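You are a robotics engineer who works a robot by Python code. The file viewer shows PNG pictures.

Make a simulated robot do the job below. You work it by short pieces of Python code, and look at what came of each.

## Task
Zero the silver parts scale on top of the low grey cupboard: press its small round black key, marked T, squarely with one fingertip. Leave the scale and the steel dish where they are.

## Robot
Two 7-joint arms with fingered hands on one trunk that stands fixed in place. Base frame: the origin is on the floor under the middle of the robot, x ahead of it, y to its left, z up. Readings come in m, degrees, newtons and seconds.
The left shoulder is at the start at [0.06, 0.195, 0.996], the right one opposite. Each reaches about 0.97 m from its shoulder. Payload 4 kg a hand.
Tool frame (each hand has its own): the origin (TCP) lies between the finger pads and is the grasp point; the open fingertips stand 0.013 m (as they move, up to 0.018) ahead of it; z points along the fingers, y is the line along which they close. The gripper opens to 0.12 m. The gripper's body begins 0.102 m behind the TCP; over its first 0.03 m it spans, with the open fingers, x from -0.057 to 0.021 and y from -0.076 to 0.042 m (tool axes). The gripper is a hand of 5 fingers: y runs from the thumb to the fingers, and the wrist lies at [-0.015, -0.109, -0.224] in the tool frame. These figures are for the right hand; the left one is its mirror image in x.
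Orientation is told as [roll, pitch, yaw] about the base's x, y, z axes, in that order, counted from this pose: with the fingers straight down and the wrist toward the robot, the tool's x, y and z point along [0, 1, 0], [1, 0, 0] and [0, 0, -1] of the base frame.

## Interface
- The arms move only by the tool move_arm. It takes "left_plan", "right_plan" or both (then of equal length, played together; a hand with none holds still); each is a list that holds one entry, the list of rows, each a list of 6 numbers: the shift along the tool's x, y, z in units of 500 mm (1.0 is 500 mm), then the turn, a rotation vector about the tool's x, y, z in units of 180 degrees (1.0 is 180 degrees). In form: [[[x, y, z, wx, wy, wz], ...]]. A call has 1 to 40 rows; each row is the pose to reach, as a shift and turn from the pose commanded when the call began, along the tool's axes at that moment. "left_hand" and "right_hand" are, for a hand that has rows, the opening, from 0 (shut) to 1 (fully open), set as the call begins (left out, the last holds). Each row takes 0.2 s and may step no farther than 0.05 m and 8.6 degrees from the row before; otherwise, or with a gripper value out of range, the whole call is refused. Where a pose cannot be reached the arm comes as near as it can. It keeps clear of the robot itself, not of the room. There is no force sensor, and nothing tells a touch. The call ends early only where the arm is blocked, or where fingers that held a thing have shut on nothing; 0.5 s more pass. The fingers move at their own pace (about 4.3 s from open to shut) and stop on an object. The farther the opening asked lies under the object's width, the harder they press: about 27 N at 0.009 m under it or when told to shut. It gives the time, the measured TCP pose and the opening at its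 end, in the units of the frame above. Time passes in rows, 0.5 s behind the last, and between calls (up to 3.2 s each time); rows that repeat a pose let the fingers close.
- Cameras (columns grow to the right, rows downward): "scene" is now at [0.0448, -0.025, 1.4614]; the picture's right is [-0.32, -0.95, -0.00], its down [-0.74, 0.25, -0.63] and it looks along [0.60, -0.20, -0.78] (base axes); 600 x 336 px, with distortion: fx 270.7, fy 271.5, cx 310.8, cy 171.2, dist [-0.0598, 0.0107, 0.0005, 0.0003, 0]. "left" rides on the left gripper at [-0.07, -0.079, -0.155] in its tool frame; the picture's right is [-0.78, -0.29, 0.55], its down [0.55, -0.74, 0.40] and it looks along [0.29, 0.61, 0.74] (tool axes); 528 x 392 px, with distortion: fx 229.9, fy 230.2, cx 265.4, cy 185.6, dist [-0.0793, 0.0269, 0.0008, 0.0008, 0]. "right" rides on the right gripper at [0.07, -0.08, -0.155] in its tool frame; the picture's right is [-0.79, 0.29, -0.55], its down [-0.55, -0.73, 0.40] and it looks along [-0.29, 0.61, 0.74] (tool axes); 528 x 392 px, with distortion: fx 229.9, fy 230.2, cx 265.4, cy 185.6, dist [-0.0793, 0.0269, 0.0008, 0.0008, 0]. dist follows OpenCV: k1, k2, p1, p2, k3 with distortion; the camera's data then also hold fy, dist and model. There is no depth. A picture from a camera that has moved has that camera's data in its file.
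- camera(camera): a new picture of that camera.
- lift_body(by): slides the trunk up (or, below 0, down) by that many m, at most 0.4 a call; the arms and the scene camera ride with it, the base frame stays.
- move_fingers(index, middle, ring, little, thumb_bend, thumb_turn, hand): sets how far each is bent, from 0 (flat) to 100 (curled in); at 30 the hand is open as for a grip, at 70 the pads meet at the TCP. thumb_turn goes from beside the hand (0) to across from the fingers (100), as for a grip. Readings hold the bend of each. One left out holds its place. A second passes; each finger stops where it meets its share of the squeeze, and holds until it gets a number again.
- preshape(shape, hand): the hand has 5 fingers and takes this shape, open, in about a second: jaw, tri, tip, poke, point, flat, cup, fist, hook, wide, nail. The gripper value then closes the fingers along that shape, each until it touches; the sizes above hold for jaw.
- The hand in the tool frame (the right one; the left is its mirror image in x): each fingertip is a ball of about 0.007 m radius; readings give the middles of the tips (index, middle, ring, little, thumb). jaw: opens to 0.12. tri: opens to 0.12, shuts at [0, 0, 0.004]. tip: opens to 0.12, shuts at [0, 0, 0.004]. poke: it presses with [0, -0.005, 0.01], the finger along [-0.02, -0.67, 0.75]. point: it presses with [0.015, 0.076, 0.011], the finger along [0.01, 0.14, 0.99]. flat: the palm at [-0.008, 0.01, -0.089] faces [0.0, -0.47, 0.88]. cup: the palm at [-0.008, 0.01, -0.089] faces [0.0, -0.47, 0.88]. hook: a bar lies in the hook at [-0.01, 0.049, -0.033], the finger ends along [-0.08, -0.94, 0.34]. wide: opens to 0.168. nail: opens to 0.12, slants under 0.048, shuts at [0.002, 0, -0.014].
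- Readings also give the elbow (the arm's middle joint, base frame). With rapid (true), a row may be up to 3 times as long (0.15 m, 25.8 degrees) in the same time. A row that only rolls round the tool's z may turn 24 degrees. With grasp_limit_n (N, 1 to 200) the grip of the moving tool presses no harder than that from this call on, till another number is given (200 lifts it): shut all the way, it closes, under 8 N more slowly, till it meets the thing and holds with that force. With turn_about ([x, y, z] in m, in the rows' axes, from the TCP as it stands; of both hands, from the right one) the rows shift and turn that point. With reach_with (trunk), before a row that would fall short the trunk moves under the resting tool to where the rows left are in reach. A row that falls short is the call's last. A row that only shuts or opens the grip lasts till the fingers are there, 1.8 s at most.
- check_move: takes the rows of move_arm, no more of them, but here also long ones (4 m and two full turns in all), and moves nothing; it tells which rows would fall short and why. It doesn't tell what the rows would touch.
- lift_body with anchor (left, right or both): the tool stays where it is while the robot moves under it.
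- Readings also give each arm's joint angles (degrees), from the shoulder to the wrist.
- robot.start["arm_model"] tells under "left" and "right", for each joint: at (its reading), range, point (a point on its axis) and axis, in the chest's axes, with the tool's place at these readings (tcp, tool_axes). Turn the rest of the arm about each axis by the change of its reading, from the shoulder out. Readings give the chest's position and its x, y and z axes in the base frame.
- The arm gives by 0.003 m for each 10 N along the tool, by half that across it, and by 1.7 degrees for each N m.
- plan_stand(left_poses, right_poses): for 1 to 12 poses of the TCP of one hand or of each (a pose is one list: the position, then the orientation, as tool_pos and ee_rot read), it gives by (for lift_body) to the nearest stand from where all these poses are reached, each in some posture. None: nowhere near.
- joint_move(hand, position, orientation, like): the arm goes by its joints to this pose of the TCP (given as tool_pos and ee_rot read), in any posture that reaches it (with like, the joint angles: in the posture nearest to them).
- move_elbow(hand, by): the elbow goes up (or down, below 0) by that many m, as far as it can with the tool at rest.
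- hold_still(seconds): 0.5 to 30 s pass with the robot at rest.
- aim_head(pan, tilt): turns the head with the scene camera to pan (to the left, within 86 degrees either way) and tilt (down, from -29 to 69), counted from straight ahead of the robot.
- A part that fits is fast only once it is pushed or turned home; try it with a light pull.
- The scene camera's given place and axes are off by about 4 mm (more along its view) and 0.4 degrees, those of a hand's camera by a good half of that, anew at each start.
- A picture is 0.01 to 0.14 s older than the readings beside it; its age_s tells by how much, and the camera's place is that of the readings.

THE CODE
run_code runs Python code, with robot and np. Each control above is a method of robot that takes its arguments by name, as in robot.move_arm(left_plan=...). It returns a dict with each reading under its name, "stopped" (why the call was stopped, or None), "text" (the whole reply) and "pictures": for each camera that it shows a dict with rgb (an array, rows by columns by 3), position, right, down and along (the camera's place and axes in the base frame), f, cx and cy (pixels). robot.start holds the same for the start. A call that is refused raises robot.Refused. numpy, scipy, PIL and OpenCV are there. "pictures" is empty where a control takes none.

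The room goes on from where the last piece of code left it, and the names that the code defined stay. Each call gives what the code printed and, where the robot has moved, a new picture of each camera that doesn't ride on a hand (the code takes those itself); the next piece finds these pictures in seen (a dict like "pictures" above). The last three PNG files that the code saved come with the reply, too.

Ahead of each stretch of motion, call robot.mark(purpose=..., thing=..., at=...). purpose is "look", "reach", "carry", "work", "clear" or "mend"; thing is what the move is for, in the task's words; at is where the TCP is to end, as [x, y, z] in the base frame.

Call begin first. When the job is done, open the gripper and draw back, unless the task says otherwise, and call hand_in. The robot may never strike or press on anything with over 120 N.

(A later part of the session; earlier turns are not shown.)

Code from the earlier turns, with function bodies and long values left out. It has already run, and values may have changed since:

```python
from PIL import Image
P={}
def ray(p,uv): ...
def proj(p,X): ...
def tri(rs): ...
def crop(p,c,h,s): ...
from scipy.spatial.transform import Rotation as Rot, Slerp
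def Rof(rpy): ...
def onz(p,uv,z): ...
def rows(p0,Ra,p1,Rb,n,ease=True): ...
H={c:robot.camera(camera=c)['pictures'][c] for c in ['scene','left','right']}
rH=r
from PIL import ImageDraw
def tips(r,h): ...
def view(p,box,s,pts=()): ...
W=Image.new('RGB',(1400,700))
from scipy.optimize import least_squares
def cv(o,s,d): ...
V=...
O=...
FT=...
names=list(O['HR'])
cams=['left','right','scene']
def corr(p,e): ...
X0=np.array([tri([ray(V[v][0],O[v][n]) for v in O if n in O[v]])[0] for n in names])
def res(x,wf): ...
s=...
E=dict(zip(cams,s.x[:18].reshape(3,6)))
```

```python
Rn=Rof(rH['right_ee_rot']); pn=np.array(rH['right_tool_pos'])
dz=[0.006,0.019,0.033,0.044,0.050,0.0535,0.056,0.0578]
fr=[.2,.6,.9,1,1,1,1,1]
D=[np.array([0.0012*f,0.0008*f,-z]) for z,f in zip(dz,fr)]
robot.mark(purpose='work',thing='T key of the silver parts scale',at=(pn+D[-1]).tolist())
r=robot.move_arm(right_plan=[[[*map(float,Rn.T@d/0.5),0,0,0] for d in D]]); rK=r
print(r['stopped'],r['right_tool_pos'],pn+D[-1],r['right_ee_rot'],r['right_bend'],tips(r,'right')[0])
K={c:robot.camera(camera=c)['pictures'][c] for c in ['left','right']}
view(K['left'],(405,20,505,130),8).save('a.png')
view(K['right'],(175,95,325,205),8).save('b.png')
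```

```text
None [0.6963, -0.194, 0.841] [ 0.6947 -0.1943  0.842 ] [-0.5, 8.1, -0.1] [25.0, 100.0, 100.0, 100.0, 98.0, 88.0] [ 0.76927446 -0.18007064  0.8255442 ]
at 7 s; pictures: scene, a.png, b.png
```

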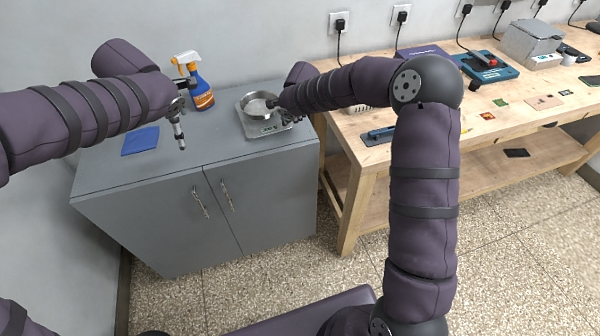

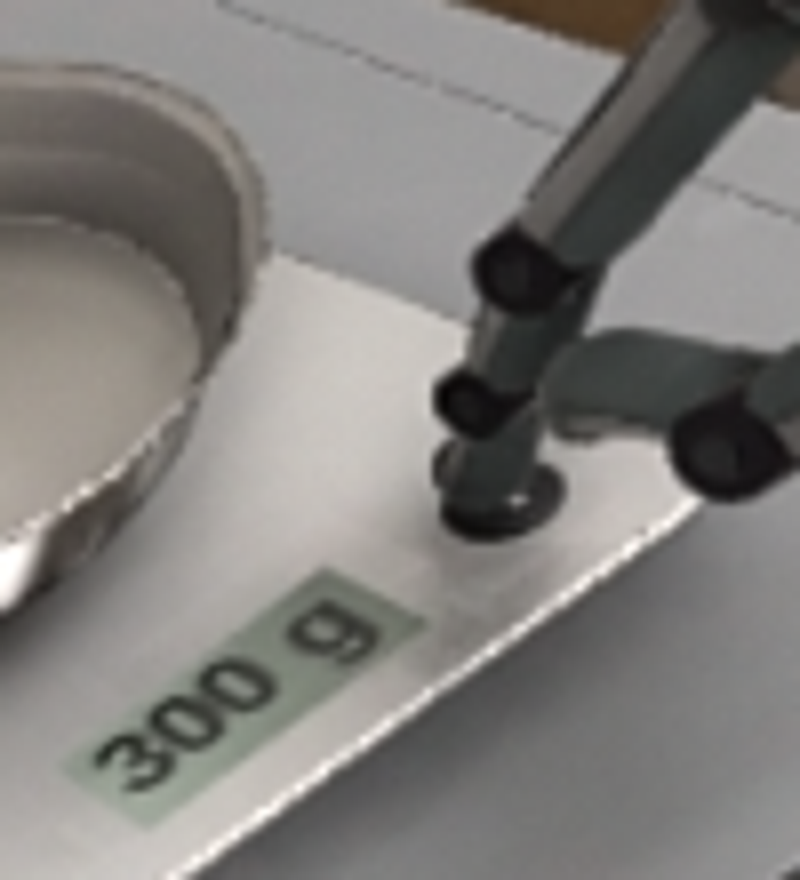

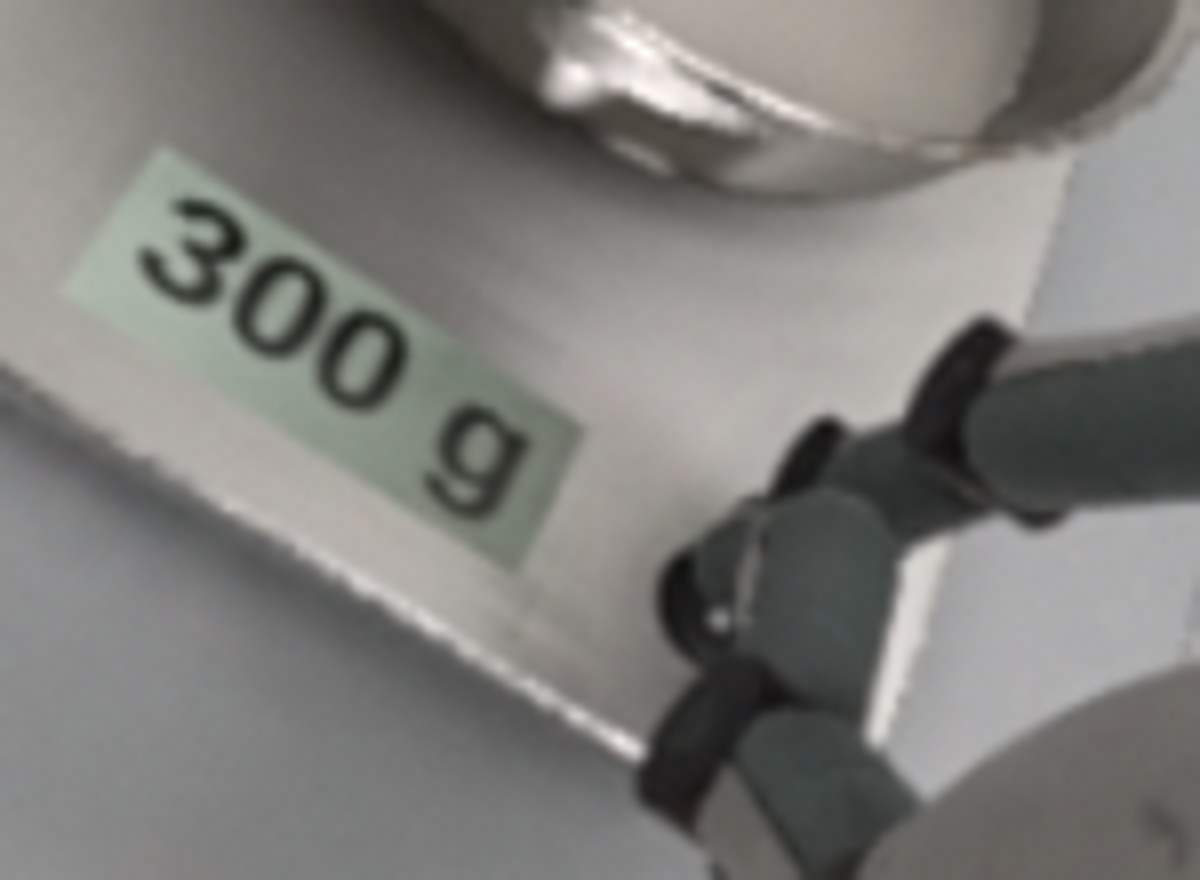

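```python
print(rK['text'])
K2={c:robot.camera(camera=c)['pictures'][c] for c in ['left','right']}
W=Image.new('RGB',(1440,800))
W.paste(view(H['left'],(450,56,486,96),20),(0,0)); W.paste(view(K2['left'],(450,56,486,96),20),(720,0))
W.point(lambda v:int(255*(v/255)**.55)).save('a.png')
view(K2['right'],(235,135,305,200),14).point(lambda v:int(255*(v/255)**.55)).save('b.png')
view(K2['left'],(405,20,505,130),6).save('c.png')
X=dict(zip(names,s.x[18:].reshape(-1,3)))
OK=cv((175,95),8,dict(TL=(163,143),TR=(587,428),BR=(518,578),BL=(60,290),z1=(280,308),z2=(363,360),g=(482,442)))
C=corr(K['right'],E['right'])
f=lambda t:np.concatenate([proj({**C,'position':C['position']+t},X[n])[0]-u for n,u in OK.items()])
q=least_squares(f,np.zeros(3),x_scale=.001); print(q.x,q.fun.round(1))
```

```text
t: 7.3
left_tool_pos: [0.6274, 0.1129, 1.0086]
left_ee_rot: [0.0, 0.2, 0.0]
left_finger_gap: 0.1198
left_shape: jaw
left_bend: [30.0, 30.0, 30.0, 30.0, 30.0, 97.0]
left_fingertips: [[-0.0058, 0.0674, 0.0053], [0.0106, 0.0674, 0.0051], [0.0282, 0.0683, 0.0006], [0.0435, 0.0695, -0.0178], [0.0002, -0.0679, 0.0025]]
left_joint angles: [-28.1, 16.6, -6.7, 108.0, -50.7, 35.9, 52.5]
left_elbow: [0.1859, 0.2493, 1.3235]
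right_tool_pos: [0.6963, -0.194, 0.841]
right_ee_rot: [-0.5, 8.1, -0.1]
right_finger_gap: 0.0
right_shape: point
right_bend: [25.0, 100.0, 100.0, 100.0, 98.0, 88.0]
right_fingertips: [[0.0141, 0.0744, 0.0049], [-0.0094, -0.0113, -0.0693], [-0.0246, -0.0133, -0.0738], [-0.0355, -0.0119, -0.079], [0.0198, 0.0457, -0.03]]
right_joint angles: [2.6, 36.2, 10.7, 98.1, -61.1, 30.6, 49.1]
right_elbow: [0.2969, -0.2877, 1.2428]
right joints allow a turn about the tool's z of: [120.0, -100.0]
trunk travel left (down, up): [-0.418, 0.172]
chest position: [0.0025, -0.0005, 0.9965]
chest axes: [[1.0, 0.0, -0.0022], [0.0, 1.0, 0.0002], [0.0022, -0.0002, 1.0]]
head pan, tilt: [-18.4, 50.9]
[ 0.00077391  0.00077911 -0.00056707] [-0.9  0.4  0.1 -0.3  0.2 -0.6  0.3  0.3 -0.1 -0.2 -0.1 -0.2  0.5  0.5]
at 7 s; pictures: a.png, b.png, c.png
```

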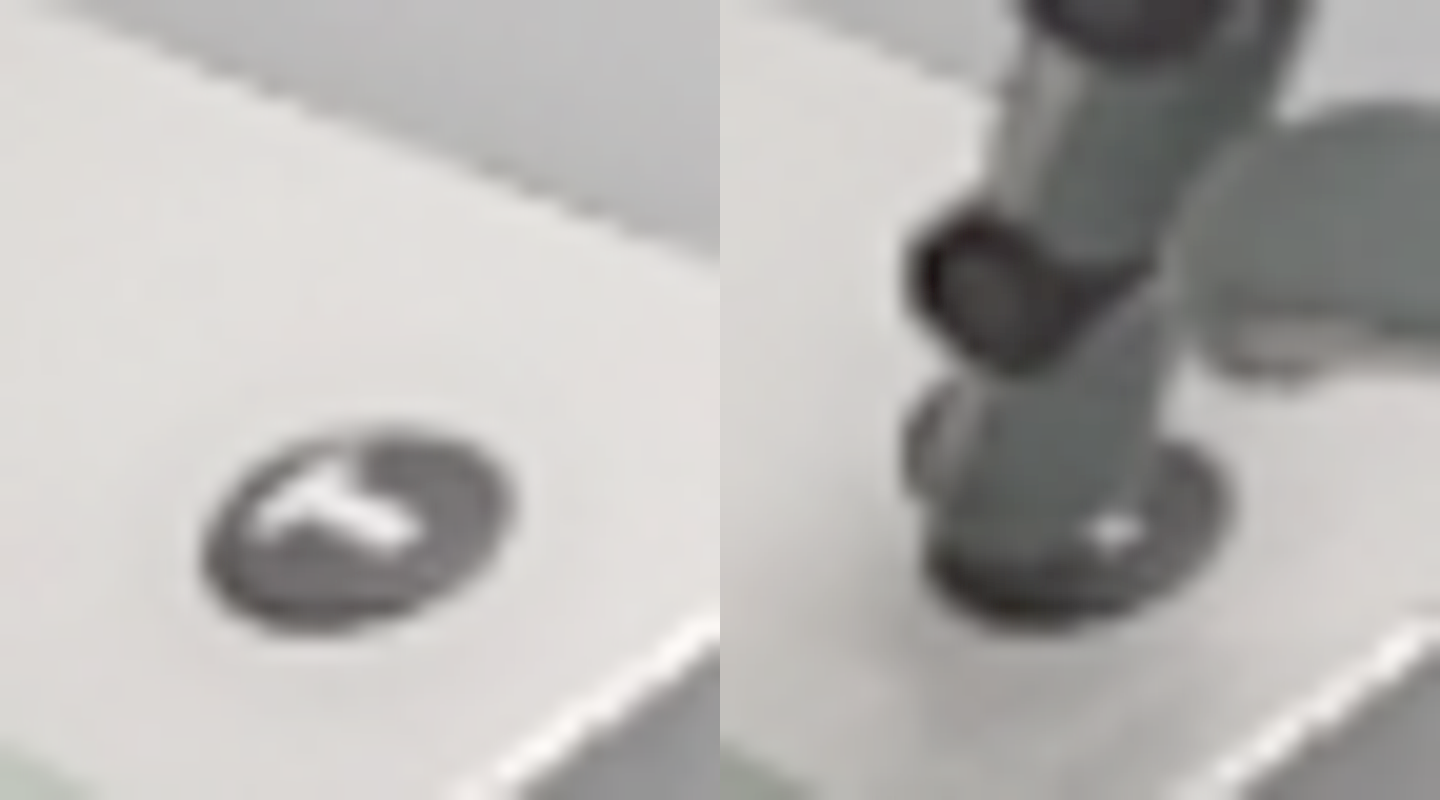

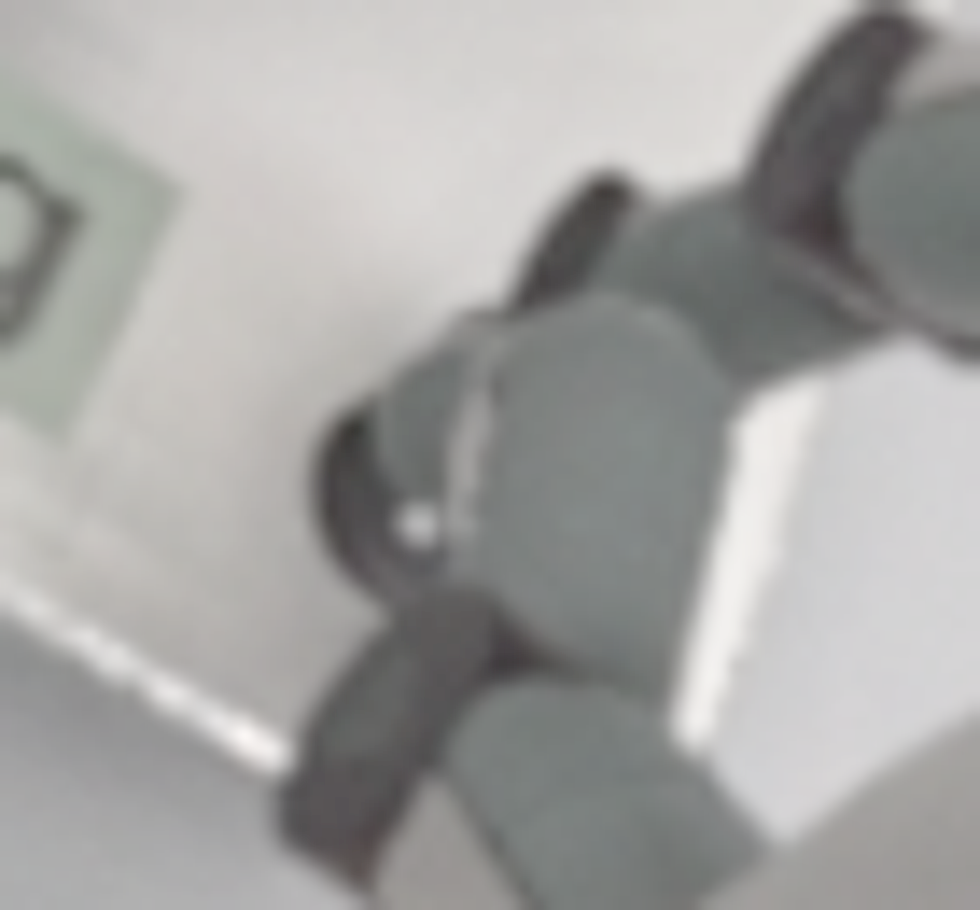

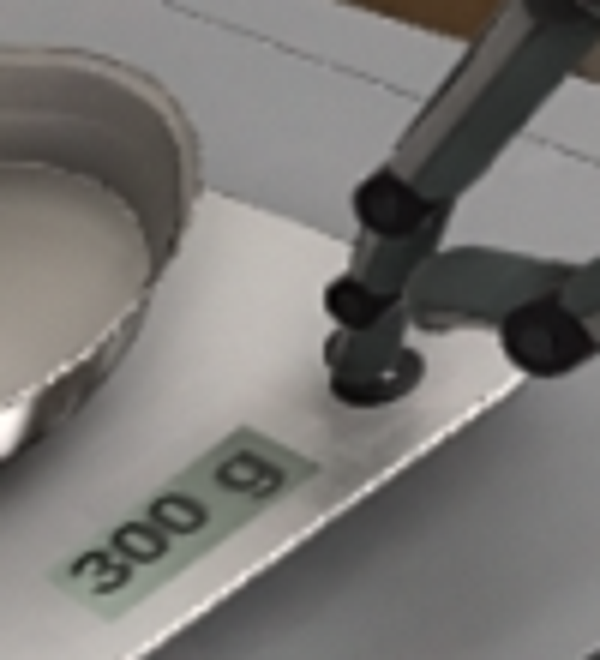

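```python
Rn=Rof(rK['right_ee_rot']); pn=np.array(rK['right_tool_pos'])
D=[np.array([-0.0005,0,-0.002]),np.array([-0.0005,0,-0.0035])]
robot.mark(purpose='work',thing='T key of the silver parts scale',at=(pn+D[-1]).tolist())
r=robot.move_arm(right_plan=[[[*map(float,Rn.T@d/0.5),0,0,0] for d in D]]); rL=r
print(r['stopped'],r['right_tool_pos'],pn+D[-1],r['right_ee_rot'],r['right_bend'],r['right_fingertips'][0],tips(r,'right')[0])
L={c:robot.camera(camera=c)['pictures'][c] for c in ['left','right']}
view(L['left'],(405,20,505,130),8).save('a.png')
view(L['right'],(175,95,325,205),8).save('b.png')
W=Image.new('RGB',(1440,800))
W.paste(view(K2['left'],(450,56,486,96),20),(0,0)); W.paste(view(L['left'],(450,56,486,96),20),(720,0))
W.point(lambda v:int(255*(v/255)**.55)).save('c.png')
```

```text
None [0.6966, -0.1946, 0.8395] [ 0.6958 -0.194   0.8375] [-0.6, 7.8, 0.0] [24.0, 100.0, 100.0, 100.0, 98.0, 88.0] [0.0147, 0.0767, 0.0042] [ 0.77199949 -0.17994479  0.82477719]
at 8 s; pictures: scene, a.png, b.png, c.png
```

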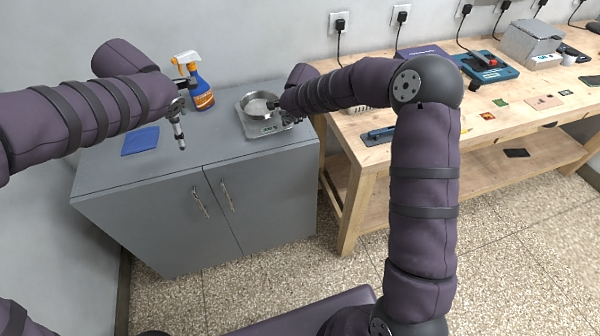

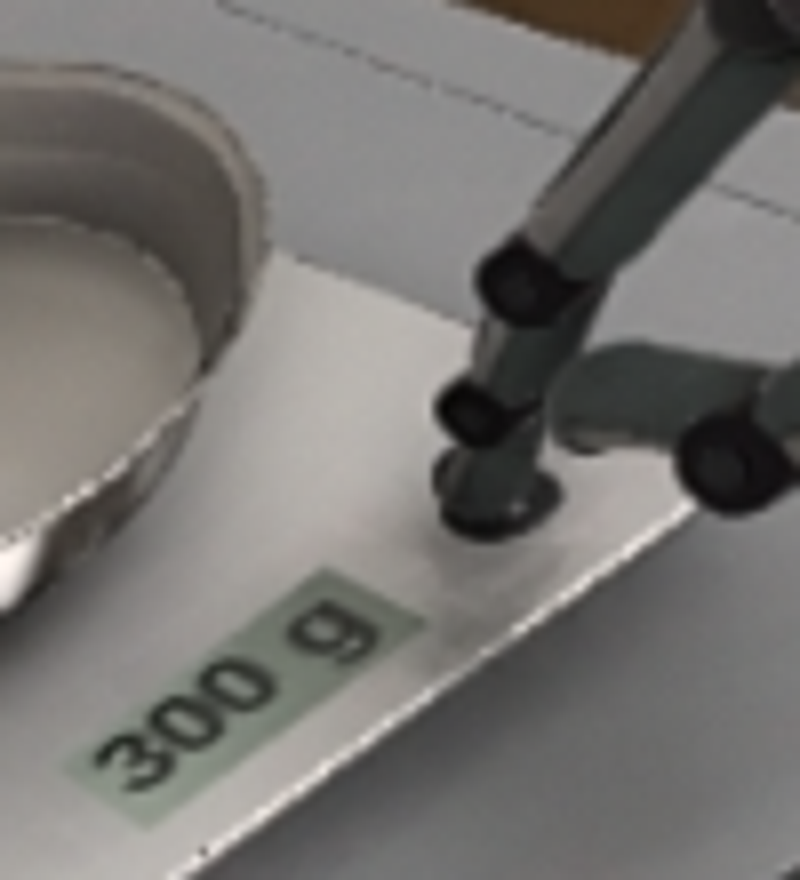

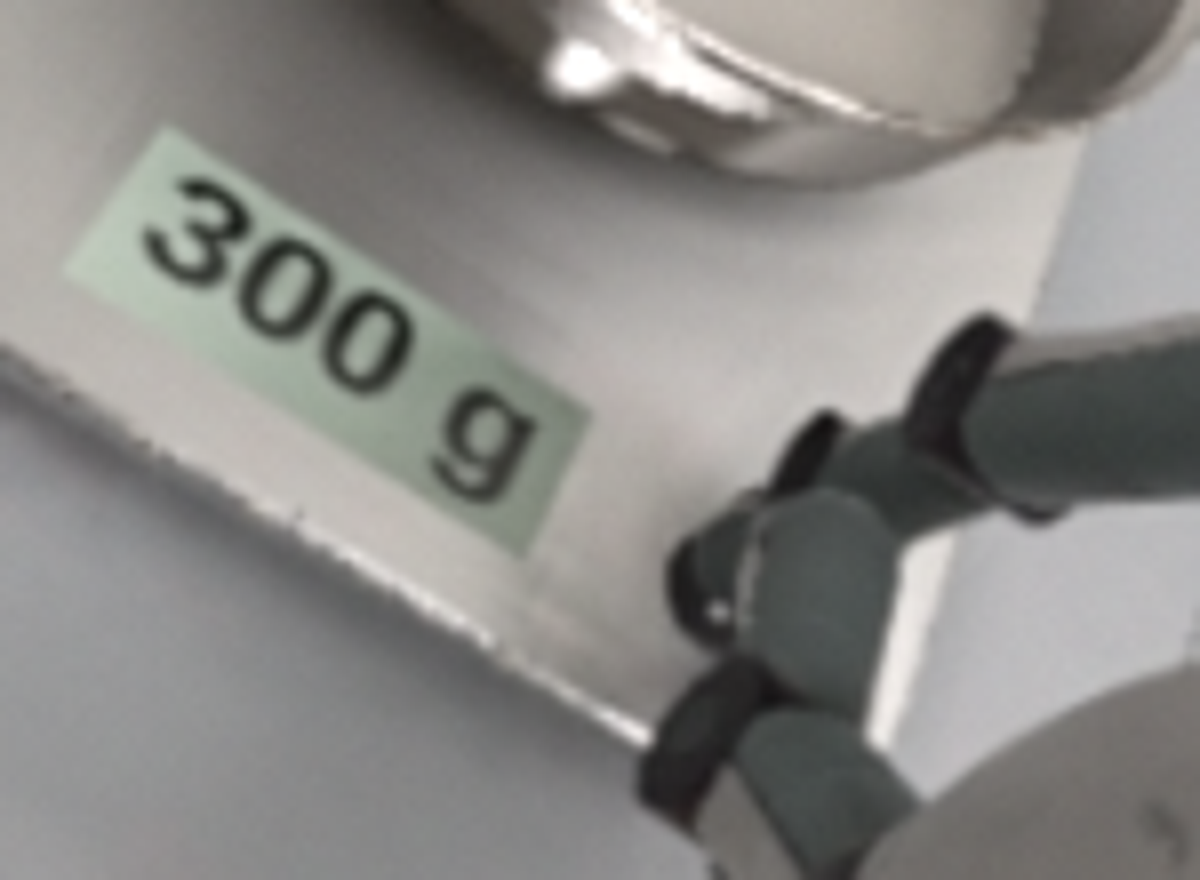

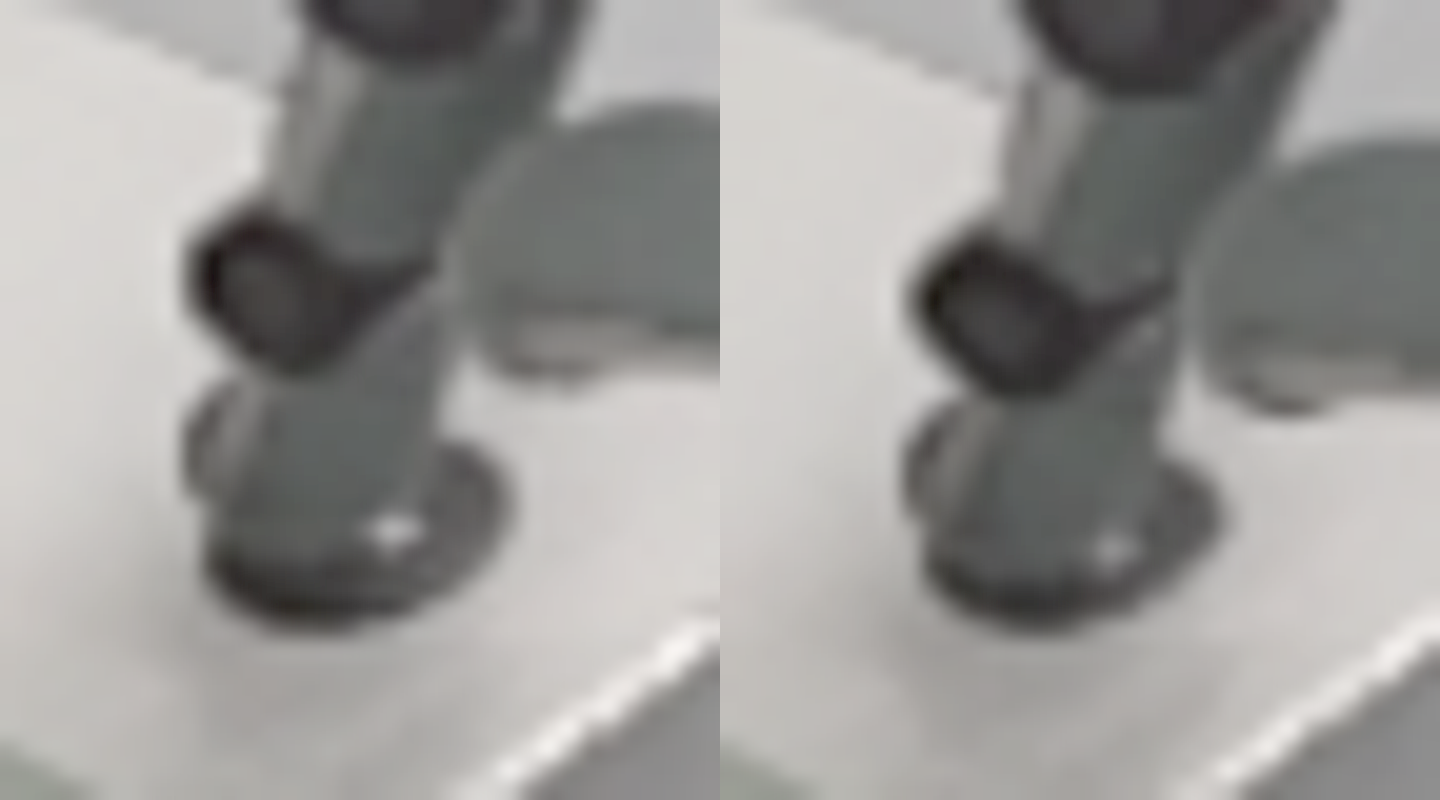

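```python
pn=np.array(rL['right_tool_pos'])
D=[np.array([-0.0005,0,-0.002])]
robot.mark(purpose='work',thing='T key of the silver parts scale',at=(pn+D[-1]).tolist())
r=robot.move_arm(right_plan=[[[*map(float,Rn.T@d/0.5),0,0,0] for d in D]]); rM=r
print(r['stopped'],r['right_tool_pos'],pn+D[-1],r['right_ee_rot'],r['right_bend'],r['right_fingertips'][0],tips(r,'right')[0])
M={c:robot.camera(camera=c)['pictures'][c] for c in ['left','right']}
view(M['right'],(175,95,325,205),8).save('b.png')
W=Image.new('RGB',(1440,800))
W.paste(view(L['left'],(450,56,486,96),20),(0,0)); W.paste(view(M['left'],(450,56,486,96),20),(720,0))
W.point(lambda v:int(255*(v/255)**.55)).save('c.png')
```

```text
None [0.6951, -0.193, 0.8385] [ 0.6961 -0.1946  0.8375] [-0.4, 7.5, 0.0] [25.0, 100.0, 100.0, 100.0, 98.0, 88.0] [0.0147, 0.0767, 0.0042] [ 0.77058223 -0.17832968  0.82422293]
at 9 s; pictures: scene, b.png, c.png
```

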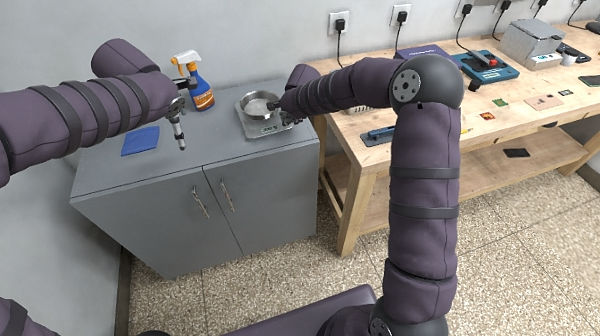

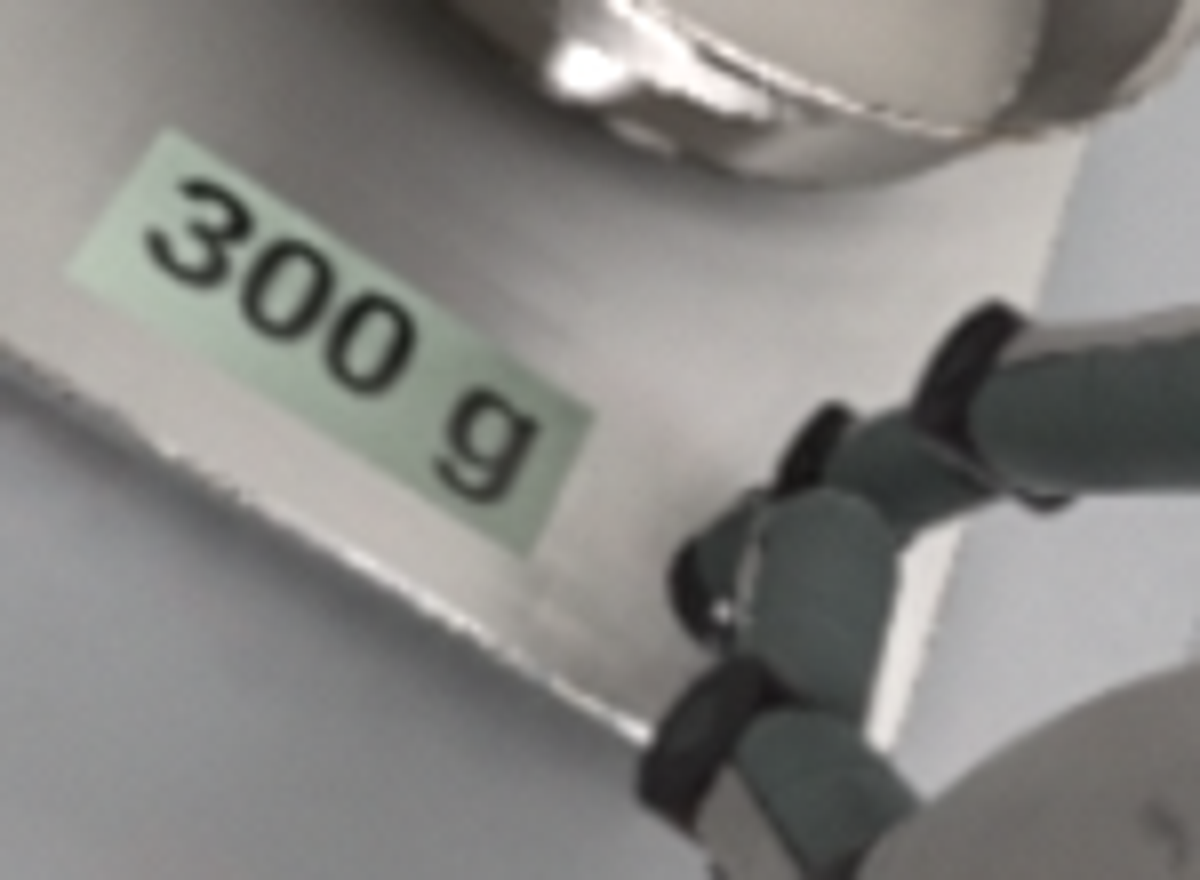

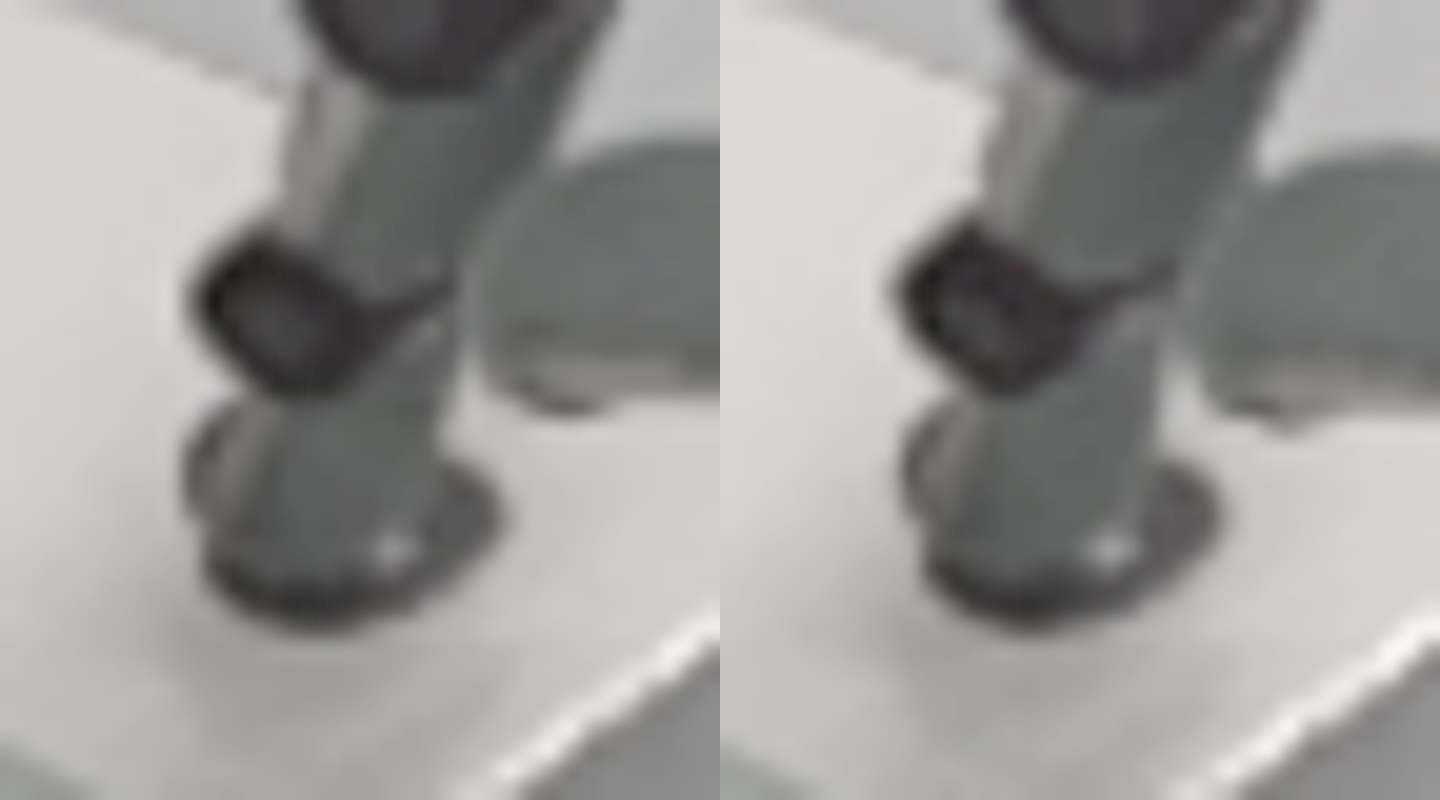

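```python
pn=np.array(rM['right_tool_pos'])
D=[np.array(d) for d in [(0,0,.006),(0,0,.02),(-.003,0,.04),(-.010,-.003,.058),(-.015,-.005,.068)]]
robot.mark(purpose='clear',thing='T key of the silver parts scale',at=(pn+D[-1]).tolist())
r=robot.move_arm(right_plan=[[[*map(float,Rn.T@d/0.5),0,0,0] for d in D]]); rN=r
print(r['stopped'],r['right_tool_pos'],r['right_ee_rot'],r['right_bend'])
N={c:robot.camera(camera=c)['pictures'][c] for c in ['left','right']}
Image.fromarray(N['left']['rgb']).resize((1056,784),Image.BICUBIC).save('b.png')
Image.fromarray(N['right']['rgb']).resize((1056,784),Image.BICUBIC).save('c.png')
```

```text
None [0.6795, -0.1983, 0.902] [-0.6, 8.1, -0.2] [25.0, 100.0, 100.0, 100.0, 98.0, 88.0]
at 10 s; pictures: scene, b.png, c.png
```

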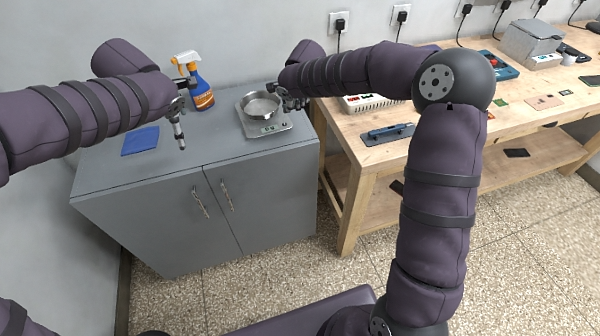

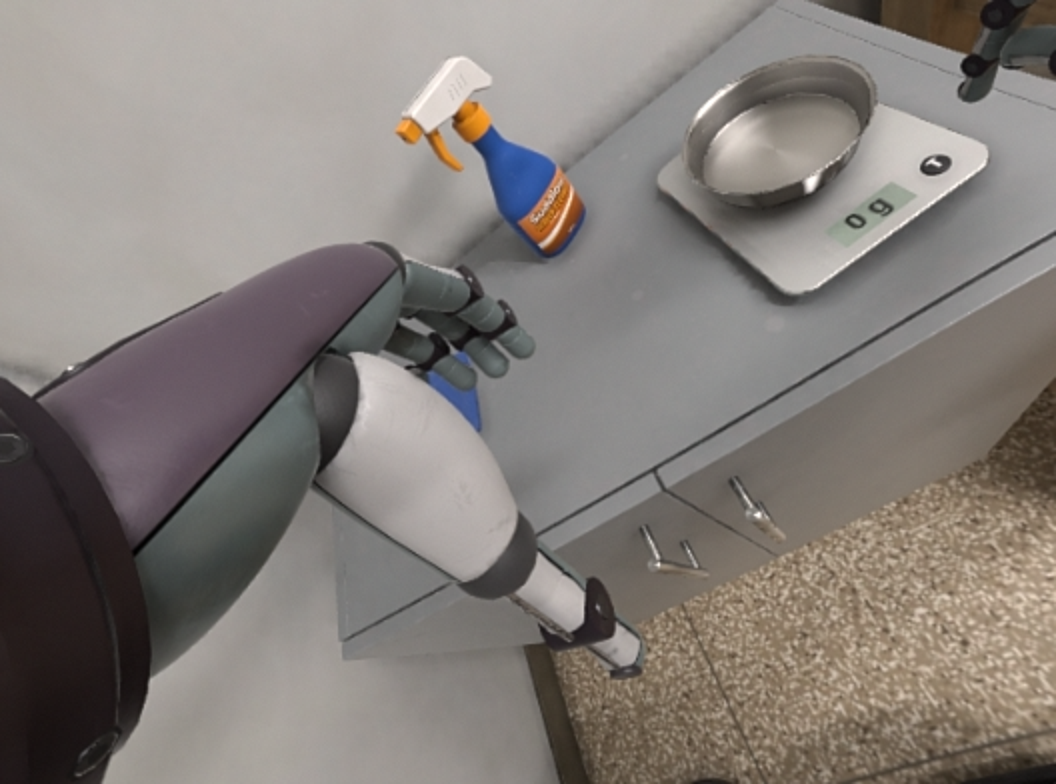

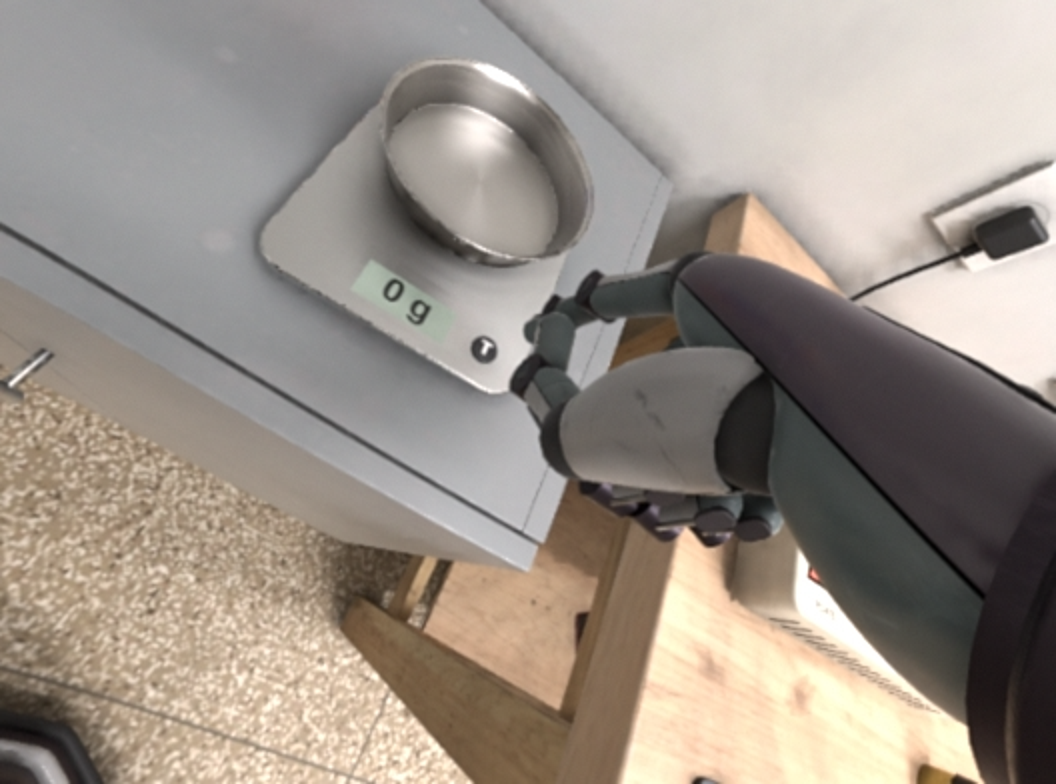

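```python
pn=np.array(rN['right_tool_pos']); Rn=Rof(rN['right_ee_rot'])
end=np.array([0.57,-0.24,0.99])
robot.mark(purpose='clear',thing='silver parts scale',at=end.tolist())
r=robot.move_arm(right_plan=[rows(pn,Rn,end,Rn,7)],right_hand=1.0)
print(r['stopped'],r['right_tool_pos'],r['right_shape'],r['right_finger_gap'],r['right_bend'])
if r['right_shape']=='point' and r['right_bend'][1]>95:
    r=robot.preshape(shape='jaw',hand='right'); print(r['right_shape'],r['right_finger_gap'],r['right_bend'])
F={c:robot.camera(camera=c)['pictures'][c] for c in ['left','right']}
W=Image.new('RGB',(1440,600))
W.paste(view(P['left'],(320,10,500,160),4),(0,0)); W.paste(view(F['left'],(320,10,500,160),4),(720,0)); W.save('b.png')
Image.fromarray(F['right']['rgb']).resize((1056,784),Image.BICUBIC).save('c.png')
```

```text
None [0.5714, -0.2385, 0.9908] point 0.0 [25.0, 100.0, 100.0, 100.0, 98.0, 88.0]
jaw 0.1087 [30.0, 37.0, 35.0, 38.0, 32.0, 97.0]
at 13 s; pictures: scene, b.png, c.png
```

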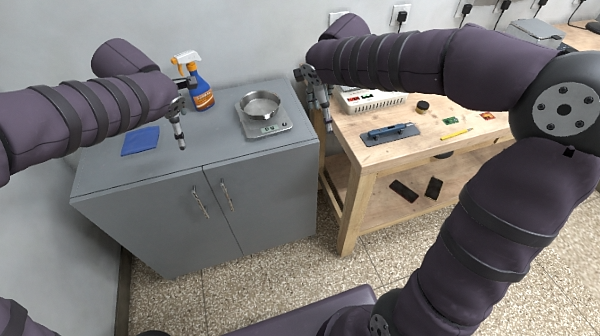

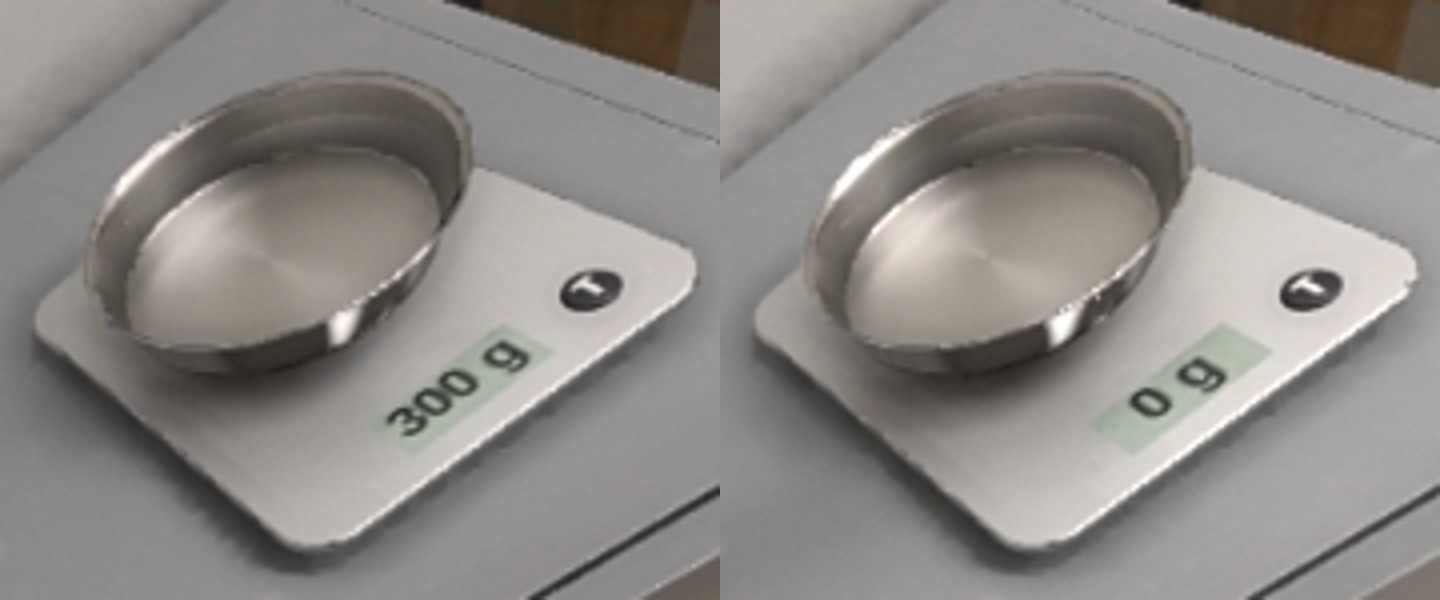

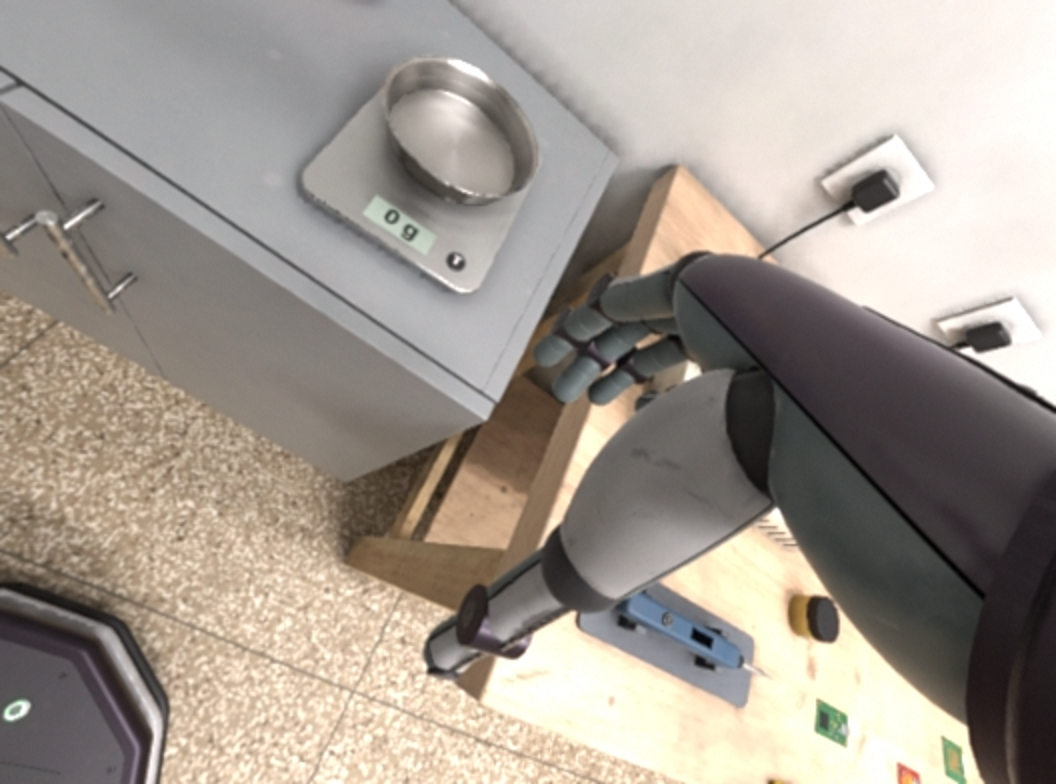

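Request:
hand_in()

```text
Handed in.
```

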